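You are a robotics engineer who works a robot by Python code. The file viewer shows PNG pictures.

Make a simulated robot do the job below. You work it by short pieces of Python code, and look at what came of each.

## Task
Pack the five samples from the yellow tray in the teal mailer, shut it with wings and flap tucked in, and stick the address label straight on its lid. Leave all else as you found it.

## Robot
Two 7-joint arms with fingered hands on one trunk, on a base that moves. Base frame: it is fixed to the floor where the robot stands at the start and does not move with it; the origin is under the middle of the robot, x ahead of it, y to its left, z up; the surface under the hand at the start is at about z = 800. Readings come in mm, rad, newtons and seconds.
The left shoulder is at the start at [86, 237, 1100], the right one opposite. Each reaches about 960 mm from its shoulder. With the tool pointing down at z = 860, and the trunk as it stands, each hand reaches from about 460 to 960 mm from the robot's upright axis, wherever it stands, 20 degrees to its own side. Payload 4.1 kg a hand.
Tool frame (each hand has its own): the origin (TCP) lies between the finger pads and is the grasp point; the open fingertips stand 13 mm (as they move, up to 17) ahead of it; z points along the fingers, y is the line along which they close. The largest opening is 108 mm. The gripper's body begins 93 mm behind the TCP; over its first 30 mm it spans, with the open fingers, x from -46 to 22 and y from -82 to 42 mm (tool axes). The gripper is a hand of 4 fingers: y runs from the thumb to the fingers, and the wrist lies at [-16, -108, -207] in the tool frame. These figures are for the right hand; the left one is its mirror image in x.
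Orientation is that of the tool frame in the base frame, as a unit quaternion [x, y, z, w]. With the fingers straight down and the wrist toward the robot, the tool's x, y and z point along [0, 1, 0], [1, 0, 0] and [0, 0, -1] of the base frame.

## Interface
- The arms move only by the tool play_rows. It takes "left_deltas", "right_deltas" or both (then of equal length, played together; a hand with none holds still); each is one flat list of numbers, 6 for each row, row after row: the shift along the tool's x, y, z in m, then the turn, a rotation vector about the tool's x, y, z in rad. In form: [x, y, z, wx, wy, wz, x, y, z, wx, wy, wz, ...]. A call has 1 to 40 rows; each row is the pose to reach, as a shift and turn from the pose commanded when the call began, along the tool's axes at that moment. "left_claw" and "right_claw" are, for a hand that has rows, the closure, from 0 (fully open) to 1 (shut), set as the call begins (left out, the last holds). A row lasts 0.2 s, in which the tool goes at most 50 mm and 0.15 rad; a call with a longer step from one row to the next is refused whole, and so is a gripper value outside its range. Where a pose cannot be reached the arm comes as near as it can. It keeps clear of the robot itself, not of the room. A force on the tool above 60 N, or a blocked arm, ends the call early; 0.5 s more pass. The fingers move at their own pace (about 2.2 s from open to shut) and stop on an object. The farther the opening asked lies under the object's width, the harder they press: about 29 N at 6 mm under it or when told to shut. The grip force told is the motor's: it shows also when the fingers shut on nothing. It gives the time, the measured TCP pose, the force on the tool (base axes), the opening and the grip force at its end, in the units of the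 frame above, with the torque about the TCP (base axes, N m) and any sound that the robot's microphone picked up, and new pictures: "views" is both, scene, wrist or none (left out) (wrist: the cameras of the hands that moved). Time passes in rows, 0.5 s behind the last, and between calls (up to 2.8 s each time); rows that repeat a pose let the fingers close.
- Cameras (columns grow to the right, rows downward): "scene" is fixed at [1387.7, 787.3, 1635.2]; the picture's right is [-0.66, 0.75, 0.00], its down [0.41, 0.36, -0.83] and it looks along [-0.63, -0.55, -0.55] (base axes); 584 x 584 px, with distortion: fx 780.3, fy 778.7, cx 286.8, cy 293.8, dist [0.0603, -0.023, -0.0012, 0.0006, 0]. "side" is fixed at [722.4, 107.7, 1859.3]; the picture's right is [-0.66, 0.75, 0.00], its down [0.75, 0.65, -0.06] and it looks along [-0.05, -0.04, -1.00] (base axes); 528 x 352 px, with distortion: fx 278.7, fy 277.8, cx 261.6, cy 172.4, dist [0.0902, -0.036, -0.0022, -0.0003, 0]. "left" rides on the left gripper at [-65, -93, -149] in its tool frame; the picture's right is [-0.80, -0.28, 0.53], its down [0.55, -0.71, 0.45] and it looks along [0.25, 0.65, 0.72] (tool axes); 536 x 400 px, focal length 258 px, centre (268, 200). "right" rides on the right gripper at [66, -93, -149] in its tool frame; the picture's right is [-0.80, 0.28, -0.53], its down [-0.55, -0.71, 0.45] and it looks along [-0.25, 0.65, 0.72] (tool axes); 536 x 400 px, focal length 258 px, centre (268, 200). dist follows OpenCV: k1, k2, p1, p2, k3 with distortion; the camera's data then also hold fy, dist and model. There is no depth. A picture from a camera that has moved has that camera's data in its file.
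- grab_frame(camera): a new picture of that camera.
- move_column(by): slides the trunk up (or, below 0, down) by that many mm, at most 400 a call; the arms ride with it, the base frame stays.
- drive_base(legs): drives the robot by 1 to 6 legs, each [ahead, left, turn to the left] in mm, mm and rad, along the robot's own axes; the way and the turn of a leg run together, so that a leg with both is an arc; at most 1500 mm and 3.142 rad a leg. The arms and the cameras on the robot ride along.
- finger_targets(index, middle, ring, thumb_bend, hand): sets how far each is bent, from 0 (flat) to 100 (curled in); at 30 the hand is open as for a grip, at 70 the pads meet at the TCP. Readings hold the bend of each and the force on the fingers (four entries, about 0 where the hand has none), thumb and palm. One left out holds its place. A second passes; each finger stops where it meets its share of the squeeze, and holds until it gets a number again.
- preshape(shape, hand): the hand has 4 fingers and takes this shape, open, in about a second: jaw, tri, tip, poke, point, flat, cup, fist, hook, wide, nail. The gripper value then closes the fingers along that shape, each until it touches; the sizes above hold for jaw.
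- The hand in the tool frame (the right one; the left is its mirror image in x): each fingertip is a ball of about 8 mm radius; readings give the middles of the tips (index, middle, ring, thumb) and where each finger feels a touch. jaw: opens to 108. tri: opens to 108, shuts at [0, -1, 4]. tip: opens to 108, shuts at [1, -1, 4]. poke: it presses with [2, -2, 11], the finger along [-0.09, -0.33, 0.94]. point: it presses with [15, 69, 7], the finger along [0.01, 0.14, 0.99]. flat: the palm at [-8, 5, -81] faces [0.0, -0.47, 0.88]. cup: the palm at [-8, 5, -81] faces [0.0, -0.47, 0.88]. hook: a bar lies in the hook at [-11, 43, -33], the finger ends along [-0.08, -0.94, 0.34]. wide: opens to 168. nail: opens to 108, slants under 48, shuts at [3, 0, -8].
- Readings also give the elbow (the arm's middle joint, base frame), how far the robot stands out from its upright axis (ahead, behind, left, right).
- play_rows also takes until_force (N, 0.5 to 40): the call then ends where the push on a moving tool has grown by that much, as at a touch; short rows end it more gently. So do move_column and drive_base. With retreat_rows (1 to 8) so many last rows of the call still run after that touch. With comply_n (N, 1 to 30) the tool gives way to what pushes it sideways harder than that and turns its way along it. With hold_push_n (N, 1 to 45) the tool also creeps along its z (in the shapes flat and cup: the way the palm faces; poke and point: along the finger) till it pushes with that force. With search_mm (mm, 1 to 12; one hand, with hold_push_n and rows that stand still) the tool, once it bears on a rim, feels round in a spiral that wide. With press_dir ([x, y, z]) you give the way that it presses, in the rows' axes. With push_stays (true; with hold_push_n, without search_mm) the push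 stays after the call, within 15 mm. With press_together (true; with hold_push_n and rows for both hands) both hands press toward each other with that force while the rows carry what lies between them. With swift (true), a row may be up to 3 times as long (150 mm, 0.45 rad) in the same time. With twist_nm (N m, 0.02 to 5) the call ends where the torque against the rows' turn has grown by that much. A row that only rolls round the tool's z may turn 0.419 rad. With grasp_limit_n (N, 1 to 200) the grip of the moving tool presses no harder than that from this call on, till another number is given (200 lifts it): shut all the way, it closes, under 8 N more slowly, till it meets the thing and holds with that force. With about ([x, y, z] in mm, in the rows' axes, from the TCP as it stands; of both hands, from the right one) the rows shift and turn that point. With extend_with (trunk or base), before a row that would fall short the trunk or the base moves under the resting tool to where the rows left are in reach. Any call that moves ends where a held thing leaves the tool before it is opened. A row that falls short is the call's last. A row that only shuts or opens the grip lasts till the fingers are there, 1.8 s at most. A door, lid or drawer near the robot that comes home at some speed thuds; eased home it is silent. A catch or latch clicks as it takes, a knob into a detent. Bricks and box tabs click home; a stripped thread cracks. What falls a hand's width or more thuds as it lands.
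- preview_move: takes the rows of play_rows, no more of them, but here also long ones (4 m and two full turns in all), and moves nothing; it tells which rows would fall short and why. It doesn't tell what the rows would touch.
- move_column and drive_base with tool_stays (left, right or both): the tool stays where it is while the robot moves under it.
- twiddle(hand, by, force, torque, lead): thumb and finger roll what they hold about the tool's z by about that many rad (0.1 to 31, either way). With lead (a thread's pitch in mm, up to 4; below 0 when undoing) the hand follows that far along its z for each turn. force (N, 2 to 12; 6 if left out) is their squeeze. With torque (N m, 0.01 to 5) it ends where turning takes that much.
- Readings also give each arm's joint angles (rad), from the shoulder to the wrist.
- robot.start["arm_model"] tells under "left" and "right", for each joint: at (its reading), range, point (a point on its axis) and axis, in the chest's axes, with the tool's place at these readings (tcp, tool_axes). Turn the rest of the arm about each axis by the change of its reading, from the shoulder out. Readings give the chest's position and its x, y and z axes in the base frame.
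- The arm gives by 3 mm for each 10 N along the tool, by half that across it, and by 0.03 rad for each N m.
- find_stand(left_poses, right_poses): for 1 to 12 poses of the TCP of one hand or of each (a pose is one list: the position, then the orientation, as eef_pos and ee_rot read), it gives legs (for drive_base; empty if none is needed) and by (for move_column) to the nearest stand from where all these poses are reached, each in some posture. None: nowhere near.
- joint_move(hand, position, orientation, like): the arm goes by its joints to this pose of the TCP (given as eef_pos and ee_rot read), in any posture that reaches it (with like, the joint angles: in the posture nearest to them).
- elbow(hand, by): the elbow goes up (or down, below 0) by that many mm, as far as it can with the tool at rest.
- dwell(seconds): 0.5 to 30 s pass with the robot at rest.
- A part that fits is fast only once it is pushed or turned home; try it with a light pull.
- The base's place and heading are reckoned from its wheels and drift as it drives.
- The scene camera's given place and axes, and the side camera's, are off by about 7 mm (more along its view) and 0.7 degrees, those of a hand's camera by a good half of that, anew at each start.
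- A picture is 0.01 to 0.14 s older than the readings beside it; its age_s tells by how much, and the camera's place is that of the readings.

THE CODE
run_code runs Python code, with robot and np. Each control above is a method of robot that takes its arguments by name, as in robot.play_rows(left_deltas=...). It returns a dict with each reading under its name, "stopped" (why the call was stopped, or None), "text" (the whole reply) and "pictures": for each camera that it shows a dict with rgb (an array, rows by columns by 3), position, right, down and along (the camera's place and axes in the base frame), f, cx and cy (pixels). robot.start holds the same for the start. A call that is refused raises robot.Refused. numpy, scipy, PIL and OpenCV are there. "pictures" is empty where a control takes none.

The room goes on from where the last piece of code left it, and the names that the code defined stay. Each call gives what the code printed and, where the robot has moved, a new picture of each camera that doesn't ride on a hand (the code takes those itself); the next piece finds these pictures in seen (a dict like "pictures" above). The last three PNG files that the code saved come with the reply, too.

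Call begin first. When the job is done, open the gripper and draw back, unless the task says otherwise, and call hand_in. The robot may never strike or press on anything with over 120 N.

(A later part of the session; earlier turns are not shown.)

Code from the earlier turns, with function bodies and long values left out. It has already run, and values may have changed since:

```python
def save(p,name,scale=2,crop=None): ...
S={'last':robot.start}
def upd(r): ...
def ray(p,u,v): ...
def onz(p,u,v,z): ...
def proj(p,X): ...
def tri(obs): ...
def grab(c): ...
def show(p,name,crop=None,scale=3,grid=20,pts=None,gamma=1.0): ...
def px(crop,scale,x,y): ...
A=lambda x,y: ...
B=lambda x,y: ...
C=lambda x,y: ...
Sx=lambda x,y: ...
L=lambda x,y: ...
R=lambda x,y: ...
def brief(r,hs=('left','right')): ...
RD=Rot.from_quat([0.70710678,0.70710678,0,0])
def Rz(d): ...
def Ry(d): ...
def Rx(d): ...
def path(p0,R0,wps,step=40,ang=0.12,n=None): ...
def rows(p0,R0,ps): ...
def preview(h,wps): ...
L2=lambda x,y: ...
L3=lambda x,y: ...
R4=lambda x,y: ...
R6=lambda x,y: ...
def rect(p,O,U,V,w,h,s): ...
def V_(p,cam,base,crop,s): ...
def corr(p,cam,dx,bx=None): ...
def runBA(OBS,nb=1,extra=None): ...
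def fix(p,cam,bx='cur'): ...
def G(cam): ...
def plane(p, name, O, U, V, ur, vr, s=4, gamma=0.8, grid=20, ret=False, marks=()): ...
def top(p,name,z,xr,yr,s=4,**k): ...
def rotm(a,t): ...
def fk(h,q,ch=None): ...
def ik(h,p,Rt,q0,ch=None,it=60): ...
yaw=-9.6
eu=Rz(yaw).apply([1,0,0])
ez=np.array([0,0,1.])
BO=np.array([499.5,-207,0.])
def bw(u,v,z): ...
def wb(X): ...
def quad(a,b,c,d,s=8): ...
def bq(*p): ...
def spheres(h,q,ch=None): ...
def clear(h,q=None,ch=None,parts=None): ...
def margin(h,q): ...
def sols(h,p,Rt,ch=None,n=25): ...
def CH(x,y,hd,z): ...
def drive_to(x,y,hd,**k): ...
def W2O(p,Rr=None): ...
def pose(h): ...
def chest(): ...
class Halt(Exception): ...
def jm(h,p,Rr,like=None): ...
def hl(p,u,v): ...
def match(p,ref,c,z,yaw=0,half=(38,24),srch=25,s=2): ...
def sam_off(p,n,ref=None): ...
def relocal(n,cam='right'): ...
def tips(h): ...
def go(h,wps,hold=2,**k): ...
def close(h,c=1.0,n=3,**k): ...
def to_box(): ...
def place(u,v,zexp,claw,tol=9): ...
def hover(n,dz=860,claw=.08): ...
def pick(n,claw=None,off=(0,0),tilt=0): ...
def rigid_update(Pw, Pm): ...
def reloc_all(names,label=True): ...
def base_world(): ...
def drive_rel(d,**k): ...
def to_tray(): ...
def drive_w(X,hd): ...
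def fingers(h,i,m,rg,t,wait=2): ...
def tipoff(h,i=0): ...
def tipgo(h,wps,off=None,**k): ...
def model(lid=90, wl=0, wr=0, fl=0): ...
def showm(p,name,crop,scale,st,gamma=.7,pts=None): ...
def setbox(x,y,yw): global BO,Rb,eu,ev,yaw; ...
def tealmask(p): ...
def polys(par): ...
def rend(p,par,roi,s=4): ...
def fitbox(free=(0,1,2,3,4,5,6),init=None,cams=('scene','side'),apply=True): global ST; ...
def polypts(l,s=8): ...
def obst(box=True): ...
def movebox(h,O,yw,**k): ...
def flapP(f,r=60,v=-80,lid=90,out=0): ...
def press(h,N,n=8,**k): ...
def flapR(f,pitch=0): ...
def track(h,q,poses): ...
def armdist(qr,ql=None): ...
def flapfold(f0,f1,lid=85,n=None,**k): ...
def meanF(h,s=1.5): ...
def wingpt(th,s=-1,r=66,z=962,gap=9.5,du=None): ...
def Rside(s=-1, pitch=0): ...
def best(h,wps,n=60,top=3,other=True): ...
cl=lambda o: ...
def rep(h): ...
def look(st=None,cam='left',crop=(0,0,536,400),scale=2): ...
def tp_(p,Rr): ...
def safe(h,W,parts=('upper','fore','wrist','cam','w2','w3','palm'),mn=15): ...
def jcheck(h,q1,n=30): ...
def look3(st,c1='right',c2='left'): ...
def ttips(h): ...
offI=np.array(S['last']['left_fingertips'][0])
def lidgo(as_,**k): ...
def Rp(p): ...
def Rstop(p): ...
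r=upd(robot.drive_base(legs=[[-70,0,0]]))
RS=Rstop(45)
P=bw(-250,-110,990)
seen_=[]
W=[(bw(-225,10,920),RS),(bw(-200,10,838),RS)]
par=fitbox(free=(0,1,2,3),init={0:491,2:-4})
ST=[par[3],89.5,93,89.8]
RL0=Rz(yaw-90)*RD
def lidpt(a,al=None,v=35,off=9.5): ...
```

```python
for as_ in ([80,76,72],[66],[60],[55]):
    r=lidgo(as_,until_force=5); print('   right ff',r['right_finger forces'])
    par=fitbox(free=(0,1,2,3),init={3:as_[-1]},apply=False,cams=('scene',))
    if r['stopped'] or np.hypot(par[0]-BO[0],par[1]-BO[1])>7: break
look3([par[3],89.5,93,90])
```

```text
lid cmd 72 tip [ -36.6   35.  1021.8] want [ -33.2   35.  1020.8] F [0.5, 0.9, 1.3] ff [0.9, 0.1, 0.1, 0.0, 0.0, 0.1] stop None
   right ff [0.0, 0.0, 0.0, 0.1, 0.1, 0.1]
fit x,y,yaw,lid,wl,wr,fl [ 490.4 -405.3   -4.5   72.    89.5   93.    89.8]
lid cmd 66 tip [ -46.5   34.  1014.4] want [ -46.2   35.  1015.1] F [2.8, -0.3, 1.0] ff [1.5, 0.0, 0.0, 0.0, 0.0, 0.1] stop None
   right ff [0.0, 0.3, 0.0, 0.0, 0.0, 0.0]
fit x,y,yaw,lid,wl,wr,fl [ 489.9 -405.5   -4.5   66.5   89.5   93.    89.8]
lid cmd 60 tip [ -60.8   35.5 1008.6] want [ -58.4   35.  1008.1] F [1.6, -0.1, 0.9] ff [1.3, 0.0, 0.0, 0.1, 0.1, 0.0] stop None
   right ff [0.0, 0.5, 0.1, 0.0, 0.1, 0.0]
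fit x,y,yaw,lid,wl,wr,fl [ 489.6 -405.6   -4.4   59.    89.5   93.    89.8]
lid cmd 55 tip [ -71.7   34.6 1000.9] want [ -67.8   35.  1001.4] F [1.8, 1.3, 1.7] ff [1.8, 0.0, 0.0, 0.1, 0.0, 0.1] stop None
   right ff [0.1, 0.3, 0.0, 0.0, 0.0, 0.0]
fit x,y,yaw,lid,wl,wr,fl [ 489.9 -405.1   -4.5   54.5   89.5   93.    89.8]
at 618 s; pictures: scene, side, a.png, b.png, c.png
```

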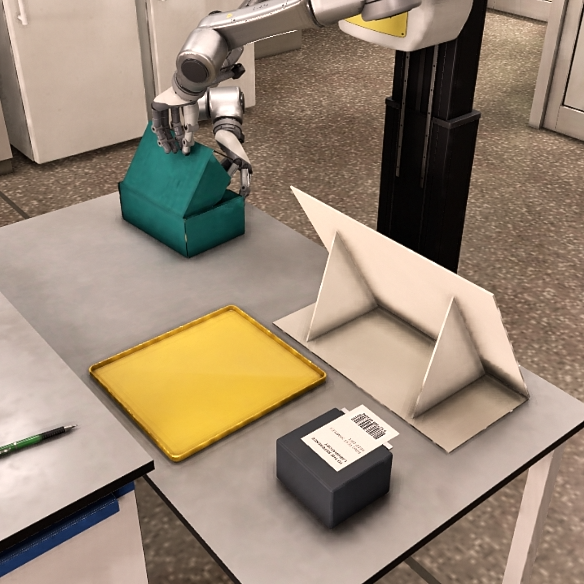

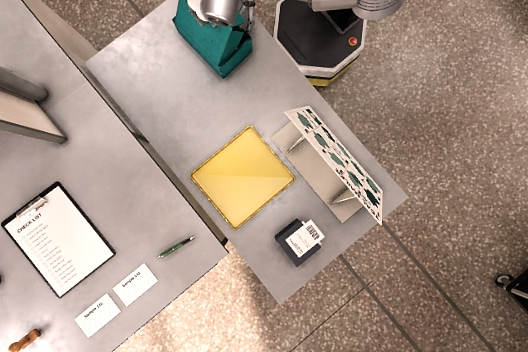

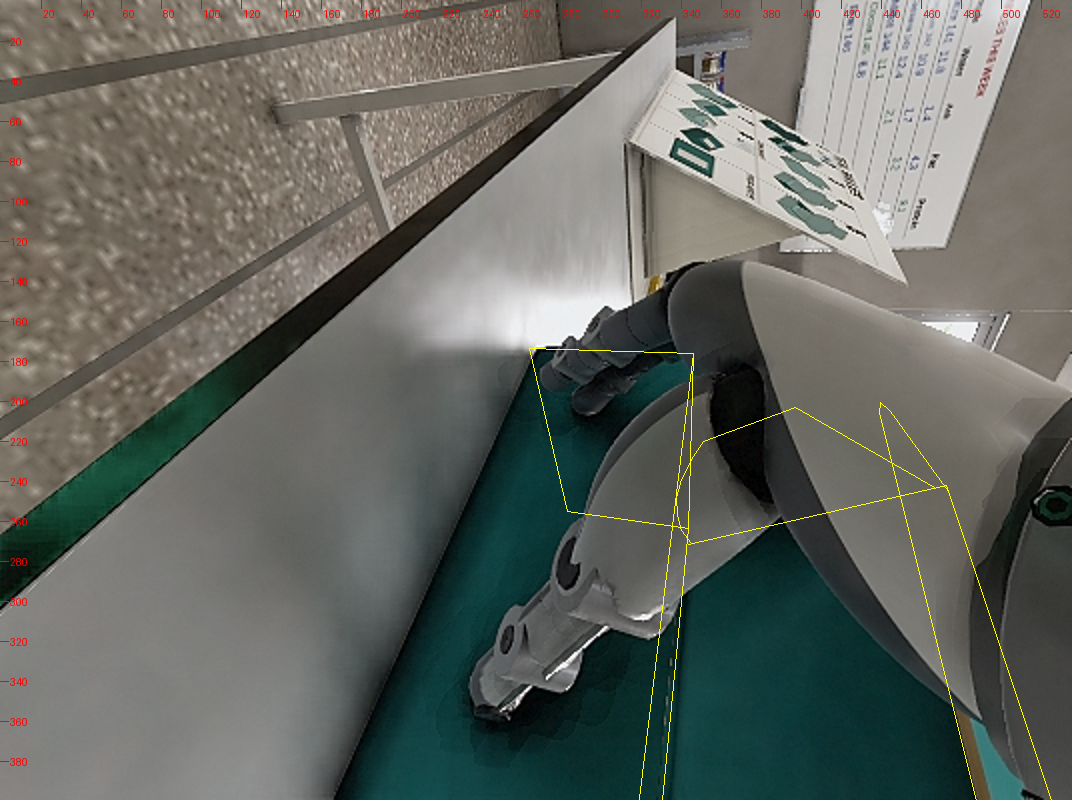

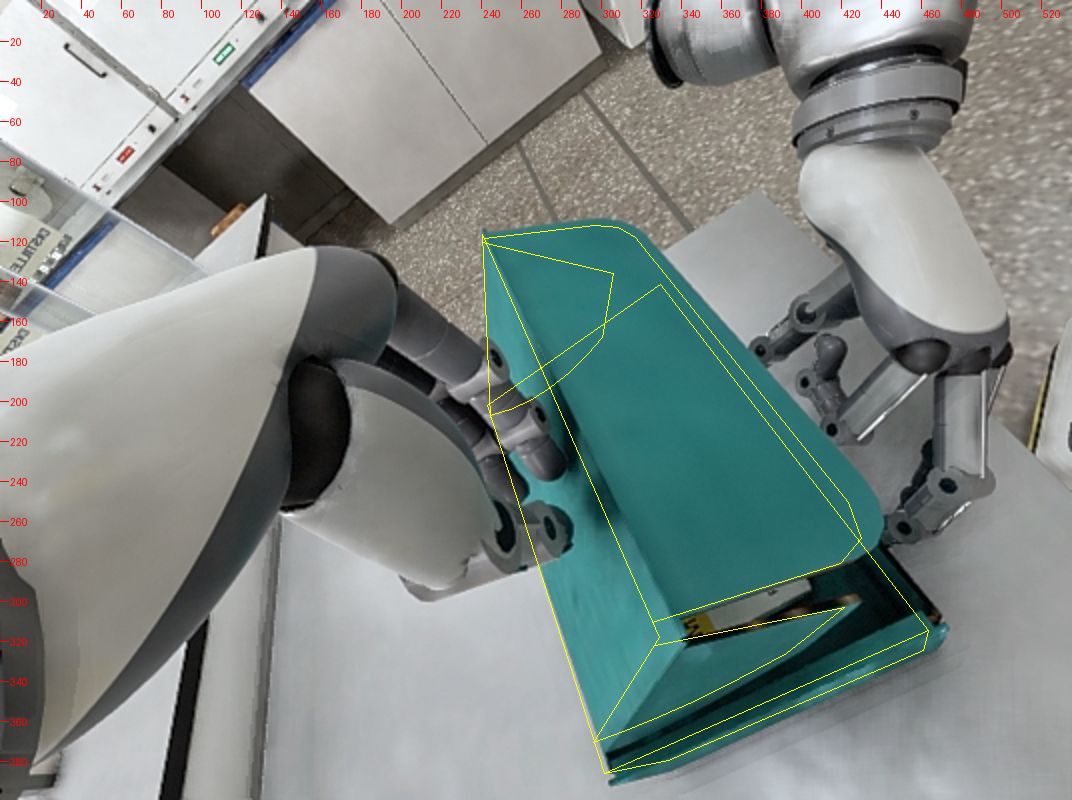

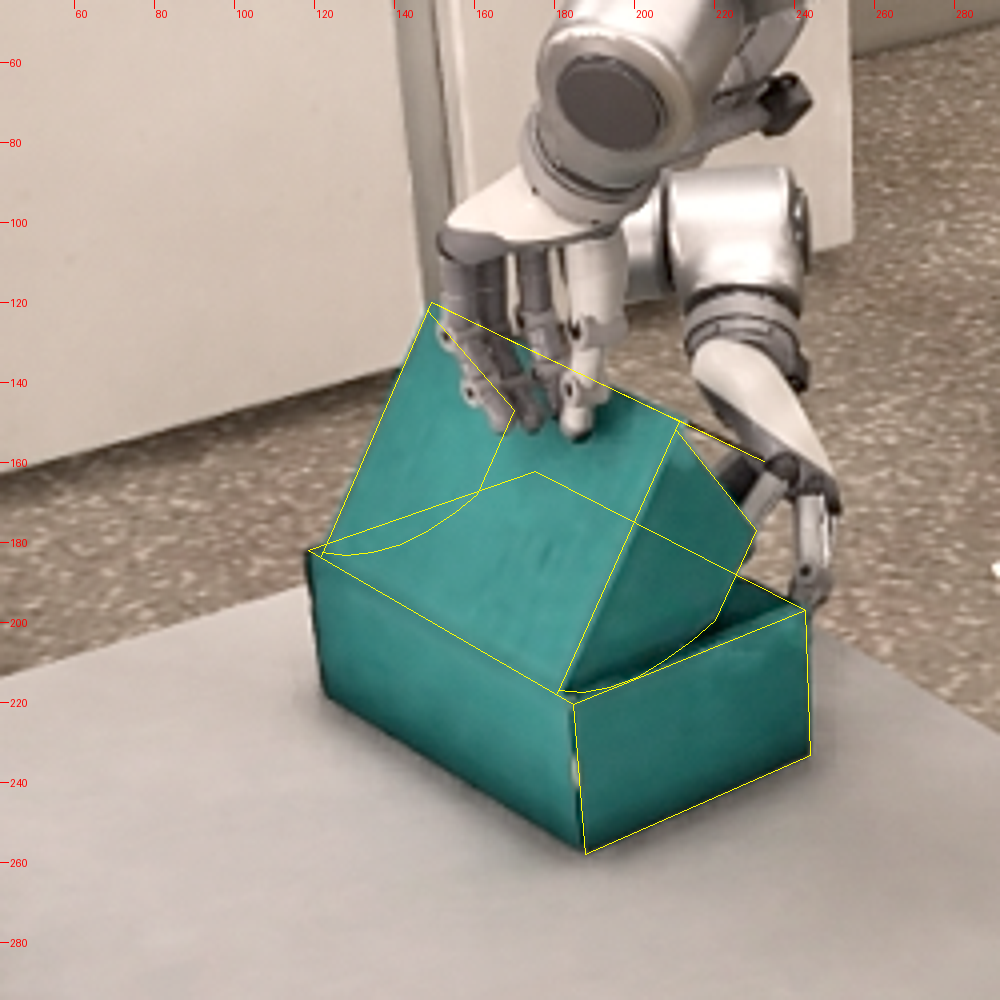

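```python
setbox(489.8,-405.4,-4.5)
for as_ in ([50],[45],[41],[38]):
    r=lidgo(as_,until_force=4); print('   right ff',r['right_finger forces'])
    par=fitbox(free=(0,1,2,3),init={3:as_[-1]},apply=False,cams=('scene',))
    if r['stopped'] or np.hypot(par[0]-BO[0],par[1]-BO[1])>7: break
look3([par[3],89.5,93,90])
```

```text
lid cmd 50 tip [-78.4  33.3 992.4] want [-76.5  35.  994. ] F [1.2, 0.3, 2.0] ff [1.4, 0.0, 0.0, 0.0, 0.0, 0.1] stop None
   right ff [0.1, 0.3, 0.1, 0.1, 0.1, 0.0]
fit x,y,yaw,lid,wl,wr,fl [ 490.  -405.5   -4.7   50.    89.5   93.    89.8]
lid cmd 45 tip [-82.9  36.1 986.7] want [-84.5  35.  985.9] F [1.4, -1.2, 0.8] ff [1.8, 0.0, 0.1, 0.0, 0.0, 0.1] stop None
   right ff [0.1, 0.7, 0.0, 0.0, 0.1, 0.1]
fit x,y,yaw,lid,wl,wr,fl [ 489.9 -405.2   -4.4   44.8   89.5   93.    89.8]
lid cmd 41 tip [-94.   34.2 978.3] want [-90.7  35.  979.5] F [1.2, 0.1, 0.6] ff [1.3, 0.1, 0.0, 0.1, 0.0, 0.1] stop None
   right ff [0.0, 1.6, 0.1, 0.1, 0.0, 0.0]
fit x,y,yaw,lid,wl,wr,fl [ 490.1 -405.    -4.5   39.3   89.5   93.    89.8]
lid cmd 38 tip [-97.5  35.7 976.3] want [-95.1  35.  974.3] F [1.6, 0.2, 1.6] ff [1.7, 0.0, 0.0, 0.0, 0.0, 0.0] stop None
   right ff [0.0, 0.9, 0.1, 0.0, 0.0, 0.1]
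fit x,y,yaw,lid,wl,wr,fl [ 490.  -405.4   -4.4   36.9   89.5   93.    89.8]
at 622 s; pictures: scene, side, a.png, b.png, c.png
```

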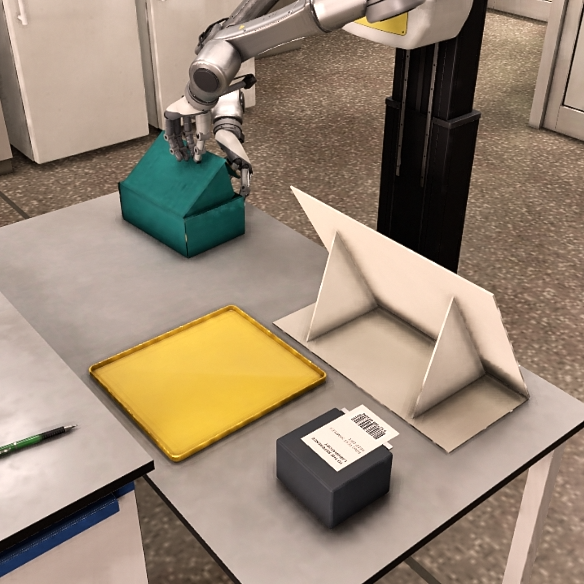

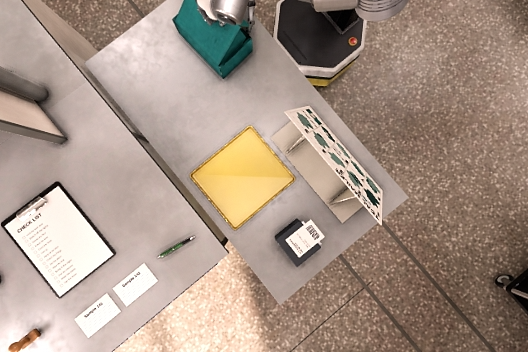

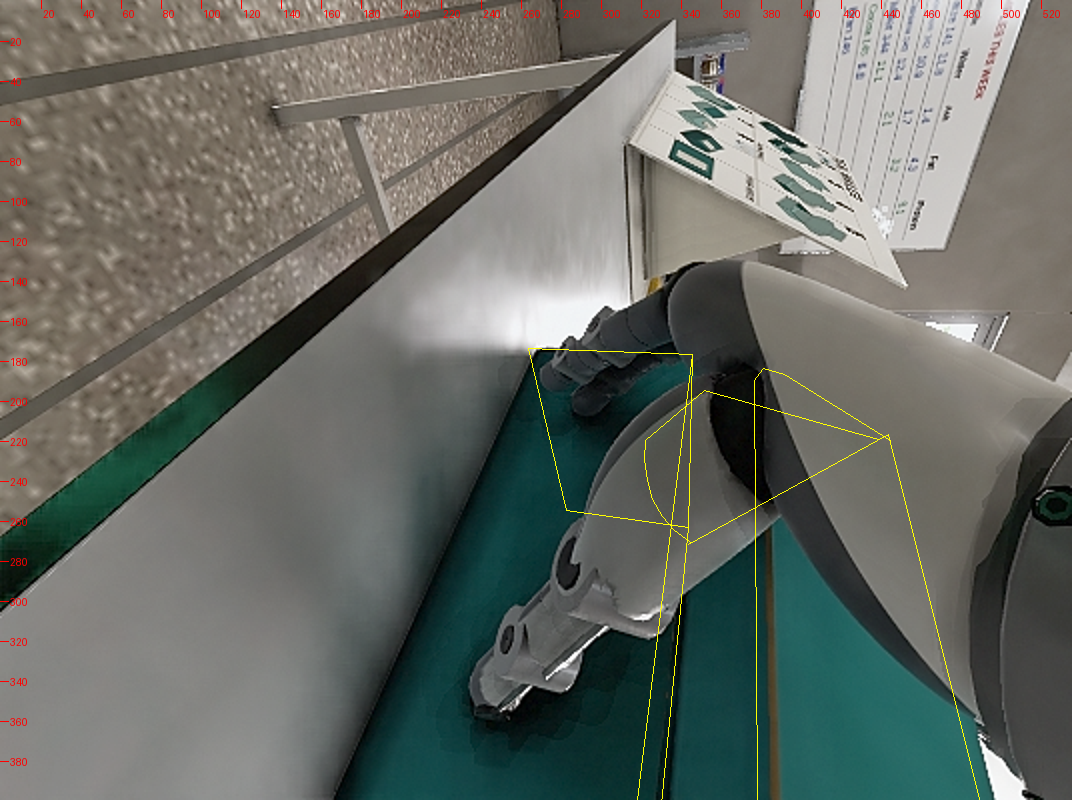

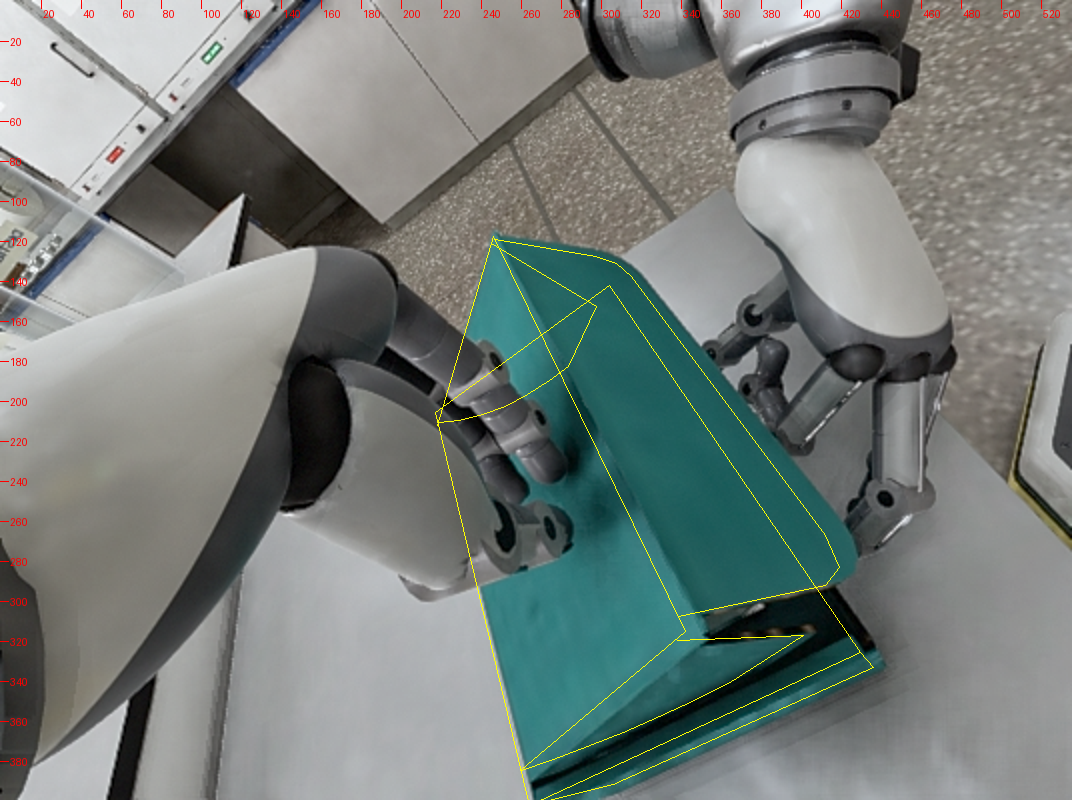

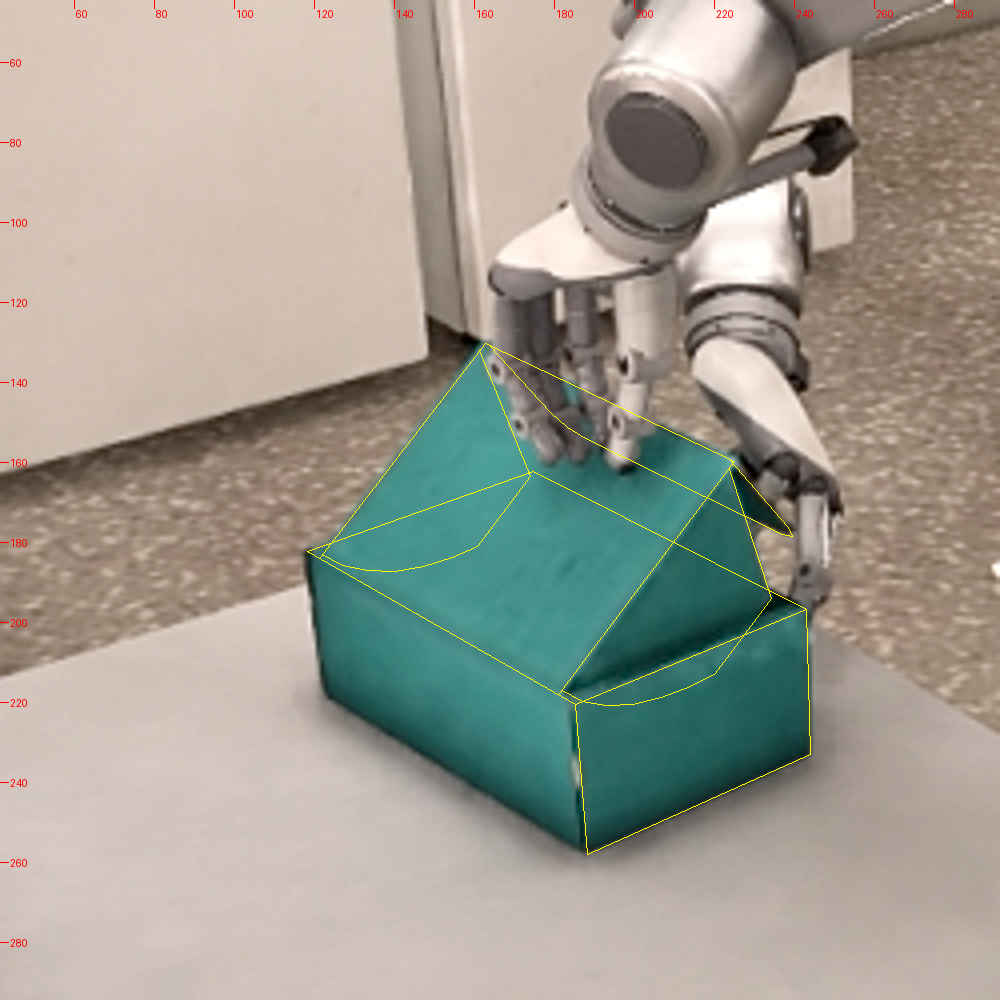

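```python
setbox(490.0,-405.3,-4.5)
for as_ in ([42],[47]):
    r=lidgo(as_,until_force=4); print('   right ff',r['right_finger forces'])
RS=Rz(1.0)*Rstop(45)
ft=np.array(S['last']['right_fingertips']); offR=(ft[1]+ft[3])/2; print(offR, [ (RS.apply(x)@eu).round(1) for x in ft])
def flpt(a,f,r=50,out=9.5,v=0):
    t=np.radians(a); al=-eu*np.cos(t)+ez*np.sin(t); nn=-eu*np.sin(t)-ez*np.cos(t)
    f=np.radians(f); d=al*np.cos(f)+nn*np.sin(f); o=al*np.sin(f)-nn*np.cos(f)
    return bw(0,v,888)+al*150+d*r+o*out
print(wb(flpt(46,90)),wb(flpt(46,106)),wb(flpt(27,109)))
ST=[46,89.5,93,90];obst()
W=[(bw(-195,5,838),RS),(bw(-200,0,930),RS),(flpt(46,90,out=22)-RS.apply(offR),RS)]
safe('right',W)
t=track('right',S['last']['right_joint angles'],path(*pose('right'),W+[(flpt(46,108)-RS.apply(offR),RS)],step=20)); print(min(armdist(x) for x in t))
go('right',W,step=12,until_force=4)
par=fitbox(free=(0,1,2,3),apply=False,cams=('scene',))
look3([par[3],89.5,93,90])
```

```text
lid cmd 42 tip [-91.   32.2 980.9] want [-89.2  35.  981.1] F [1.0, 0.3, 1.2] ff [1.0, 0.0, 0.1, 0.0, 0.0, 0.0] stop None
   right ff [0.1, 1.2, 0.0, 0.0, 0.0, 0.0]
lid cmd 47 tip [-83.   33.3 987.4] want [-81.4  35.  989.2] F [0.5, 0.3, 0.0] ff [0.7, 0.0, 0.0, 0.0, 0.1, 0.0] stop None
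   right ff [0.0, 1.4, 0.0, 0.0, 0.1, 0.0]
[-8.3   0.65  3.15] [np.float64(-5.3), np.float64(7.8), np.float64(-22.9), np.float64(8.4)]
[-146.77   -0.    968.  ] [-137.43   -0.    957.35] [-150.02    0.    907.91]
pred clearance (49, 'palm') margin 0.45 [ 0.54  0.66 -0.67  1.96 -2.3   0.9   2.18]
(106, 'palm', 'palm')
right p [ 328.5 -392.4  972.7] err [ 1.6  0.9 -0.7] [-0.3  0.1  0.1] F [-0.3, 0.4, 0.3] open 104.0 grip 0.1 ff [0.1, 0.0, 0.0, 0.0, 0.1, 0.0] q [ 0.54  0.65 -0.66  1.97 -2.31  0.91  2.18] clr (91, 'palm') stop: None
fit x,y,yaw,lid,wl,wr,fl [ 490.7 -405.3   -4.8   45.8   89.5   93.    90. ]
at 632 s; pictures: scene, side, a.png, b.png, c.png
```

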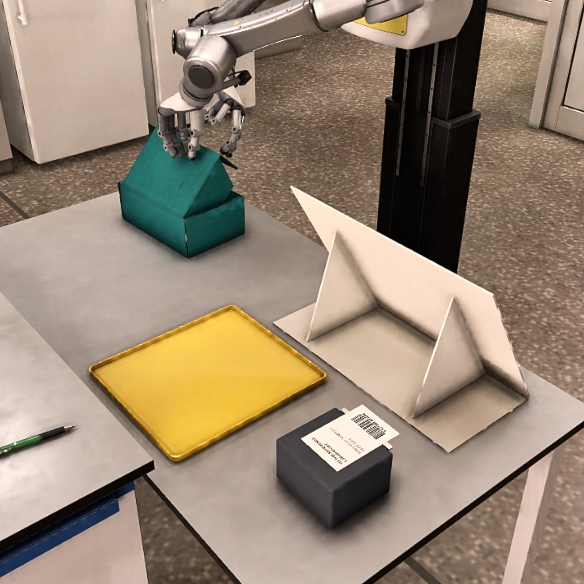

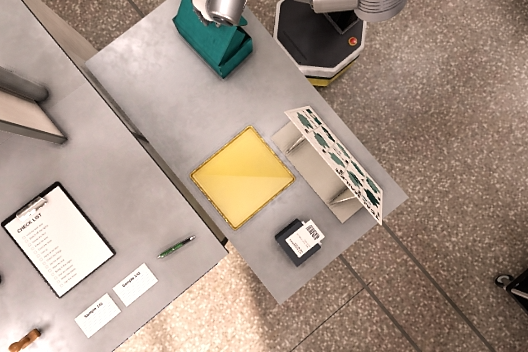

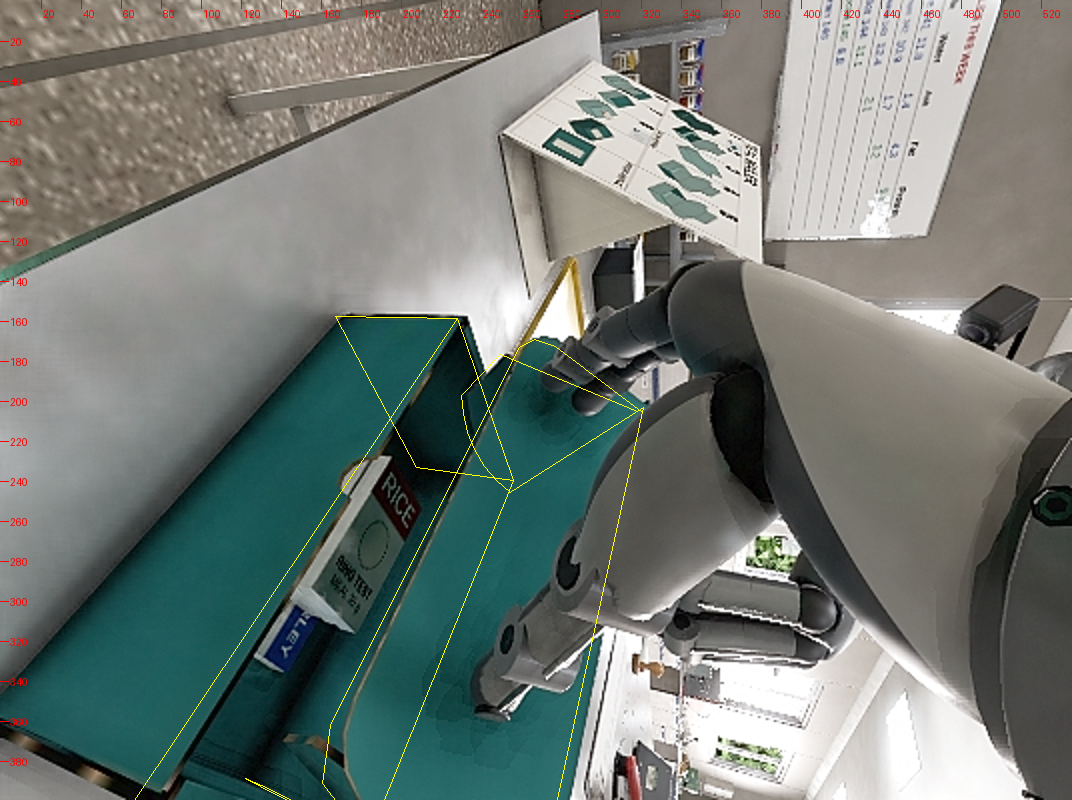

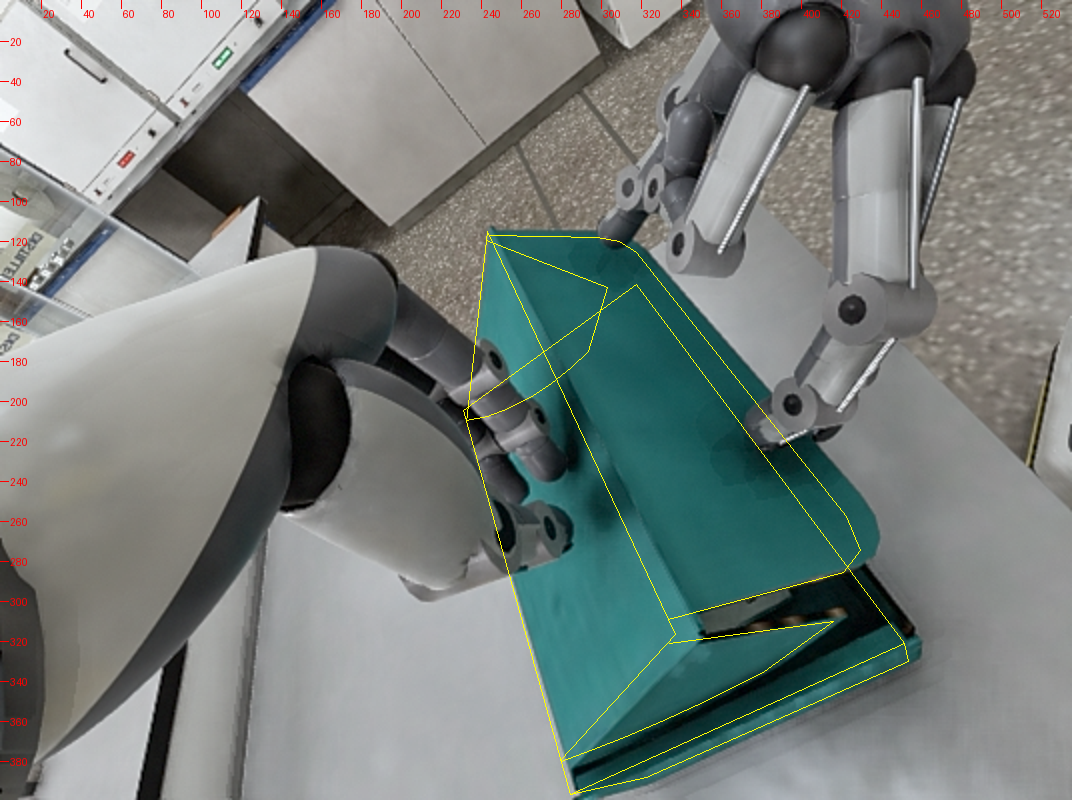

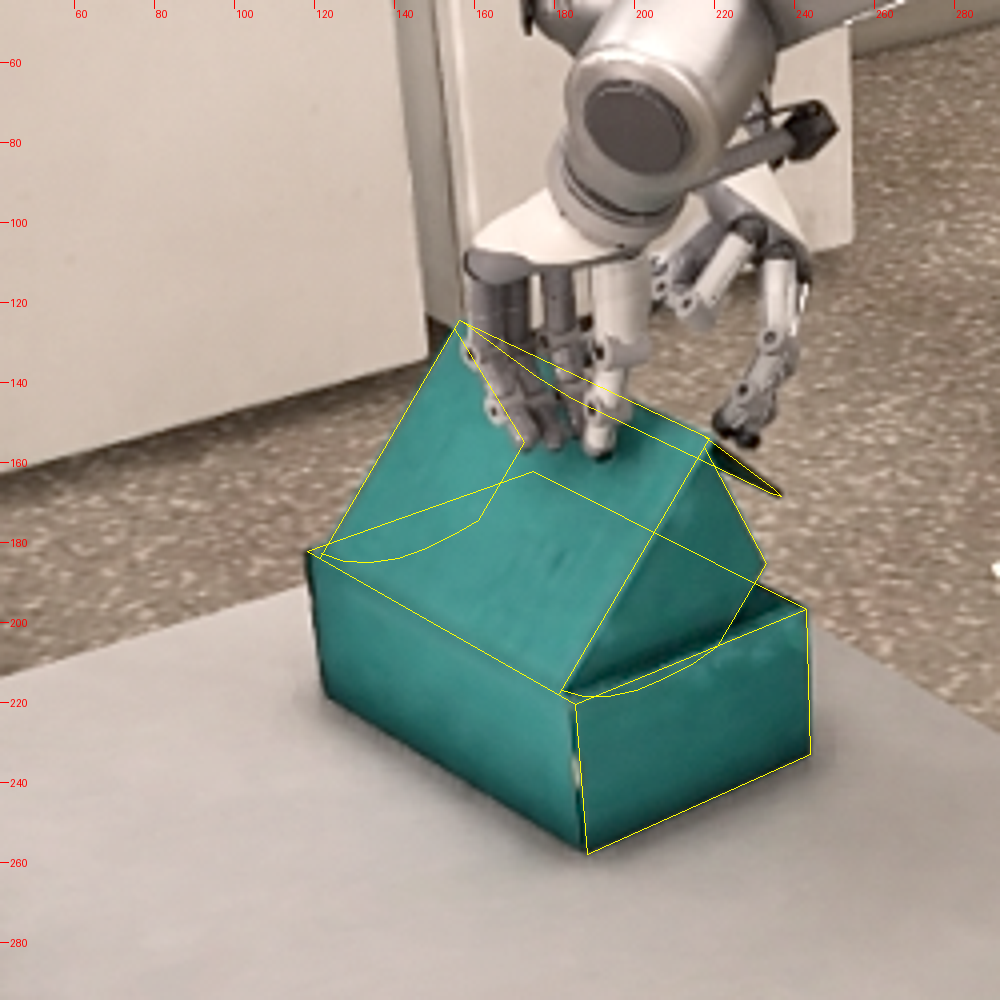

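```python
def go2(pairs,hold=2,**k):
    a={}
    for h,i in(('left',0),('right',1)):
        p0,R0=pose(h); ps=[x[i] for x in pairs]; ps+=[ps[-1]]*hold
        a[h+'_deltas']=rows(p0,R0,ps)
    t=robot.preview_move(**a)['text']
    if 'every row is in reach' not in t: print(t); raise Halt('preview')
    r=upd(robot.play_rows(**a,**k))
    print('L',ttips('left')[0],r['left_wrist_force'],r['left_finger forces'],'R',ttips('right')[1],ttips('right')[3],r['right_wrist_force'],r['right_finger forces'],r['stopped'])
    for l in r['text'].split('\n'):
        if any(w in l.lower() for w in ('sound','short','click','thud','heard','warn')): print('  >>',l)
    return r
def both(a0,f0,a1,f1,n=6,r0=50,r1=50,**k):
    return go2([((lidpt(a+1)-RL0.apply(offI),RL0),(flpt(a,f,rr)-RS.apply(offR),RS)) for a,f,rr in zip(np.linspace(a0,a1,n+1)[1:],np.linspace(f0,f1,n+1)[1:],np.linspace(r0,r1,n+1)[1:])],**k)
r=go('right',[(flpt(46,90)-RS.apply(offR),RS),(flpt(46,98)-RS.apply(offR),RS)],step=4,until_force=4)
both(46,98,40,104,until_force=5)
both(40,104,35,108,until_force=5)
par=fitbox(free=(0,1,2,3,6),init={3:35,6:108},apply=False,cams=('scene',))
look3([par[3],89.5,93,par[6]])
```

```text
right p [ 338.1 -393.7  958.8] err [-1.7  0.6  0.1] [-0.1  0.1  0.1] F [-0.7, 1.1, 1.1] open 104.0 grip 0.2 ff [0.0, 1.4, 0.0, 0.0, 0.0, 0.0] q [ 0.53  0.64 -0.67  1.91 -2.29  0.86  2.13] clr (73, 'palm') stop: None
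L [-91.  36. 983.] [2.1, -0.6, 0.4] [1.1, 0.0, 0.0, 0.0, 0.1, 0.1] R [-144.   59.  946.] [-145.  -63.  944.] [-1.4, 0.0, 0.0] [0.1, 2.2, 0.0, 0.1, 0.0, 0.0] None
L [-99.  35. 970.] [1.3, -0.5, 0.8] [2.0, 0.0, 0.1, 0.0, 0.0, 0.0] R [-146.   65.  929.] [-146.  -60.  931.] [-2.1, 0.5, 1.4] [0.1, 2.1, 0.1, 0.1, 0.1, 0.0] None
fit x,y,yaw,lid,wl,wr,fl [ 491.1 -405.2   -4.8   33.5   89.5   93.   110.6]
at 638 s; pictures: scene, side, a.png, b.png, c.png
```

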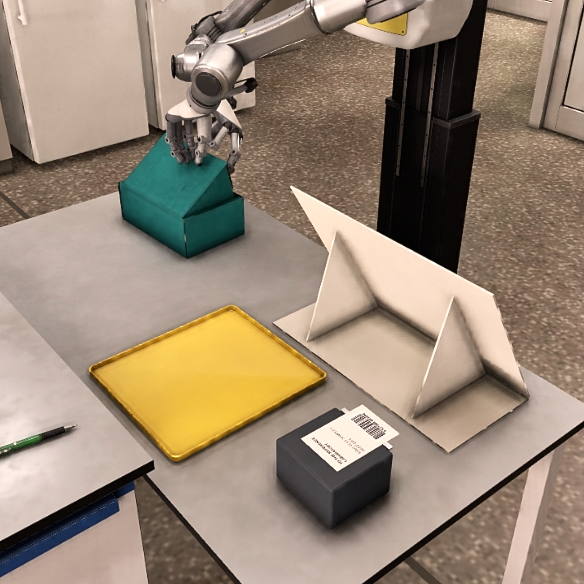

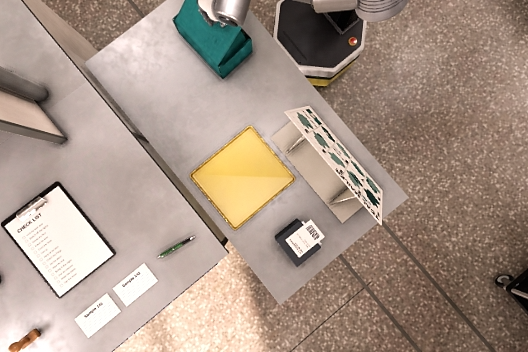

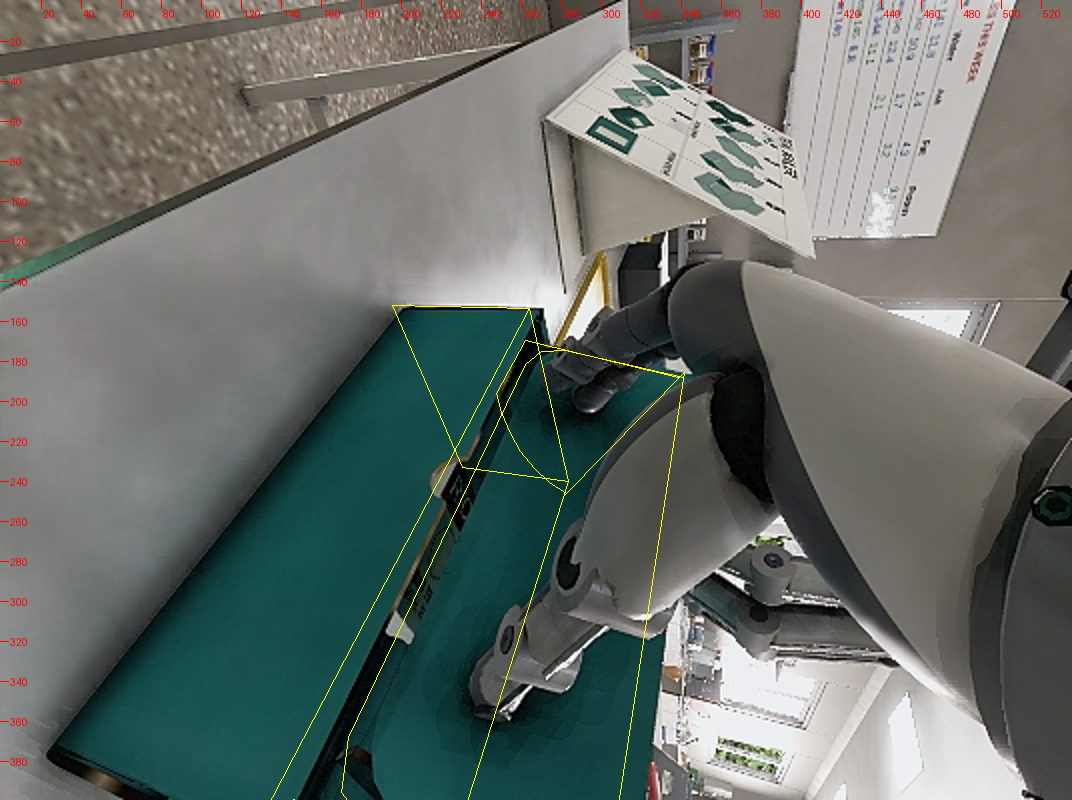

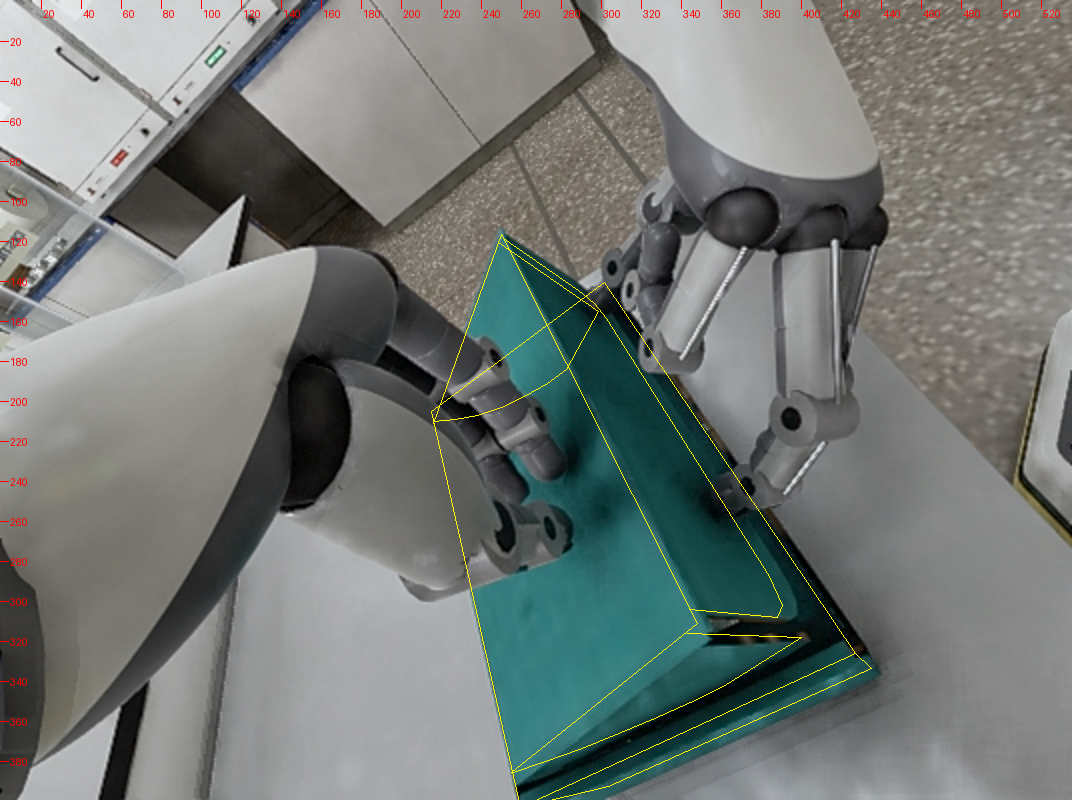

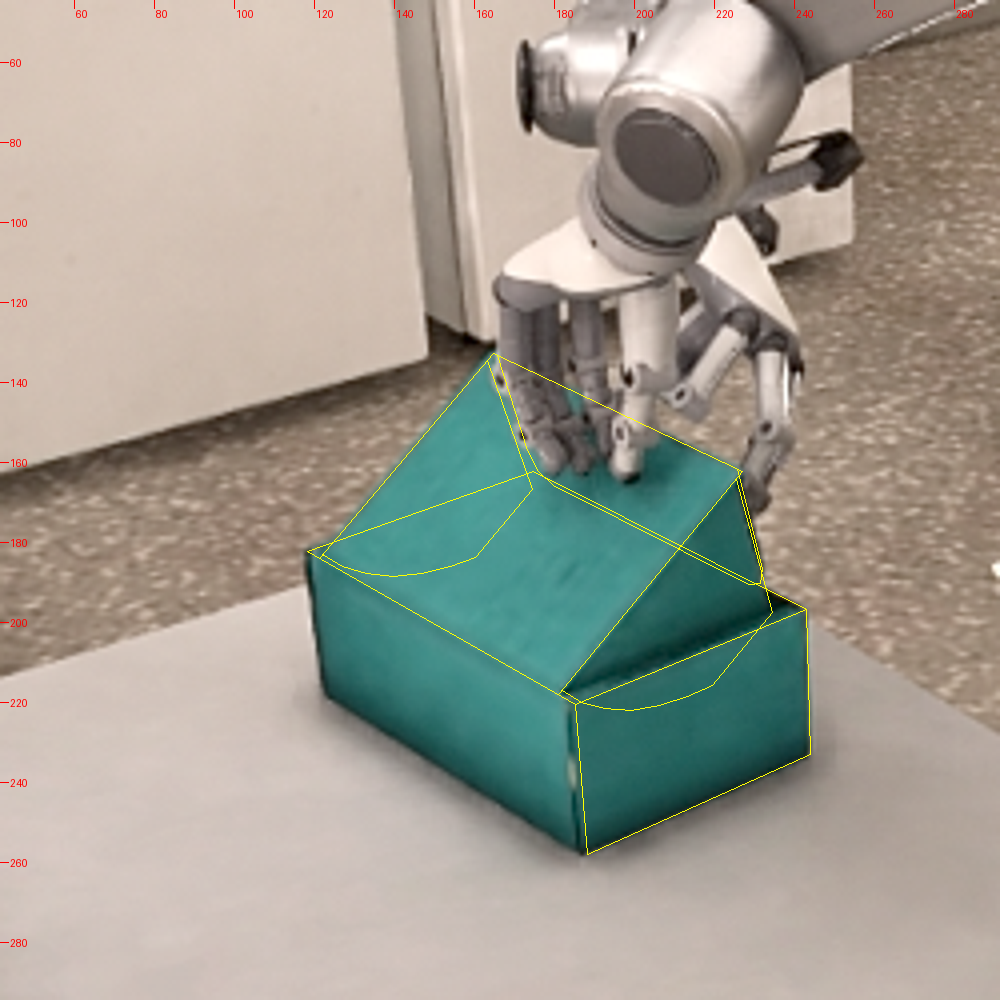

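```python
both(35,108,31,108,n=4,r1=48,until_force=4)
both(31,108,27,106,n=4,r0=48,r1=46,until_force=4)
par=fitbox(free=(0,1,2,3),init={3:27,6:108},apply=False,cams=('scene',))
look3([par[3],89.5,93,par[6]])
```

```text
L [-104.   35.  963.] [1.2, -0.2, 0.8] [1.4, 0.0, 0.0, 0.0, 0.0, 0.0] R [-147.   60.  919.] [-148.  -63.  920.] [-2.1, 0.0, 0.7] [0.0, 1.5, 0.0, 0.1, 0.1, 0.0] None
L [-109.   32.  956.] [1.5, 1.4, 1.2] [1.7, 0.1, 0.0, 0.0, 0.0, 0.0] R [-152.   60.  912.] [-151.  -62.  912.] [-2.4, -0.5, -1.0] [0.1, 1.7, 0.0, 0.0, 0.0, 0.0] None
fit x,y,yaw,lid,wl,wr,fl [ 491.3 -406.1   -5.    25.5   89.5   93.   108. ]
at 641 s; pictures: scene, side, a.png, b.png, c.png
```

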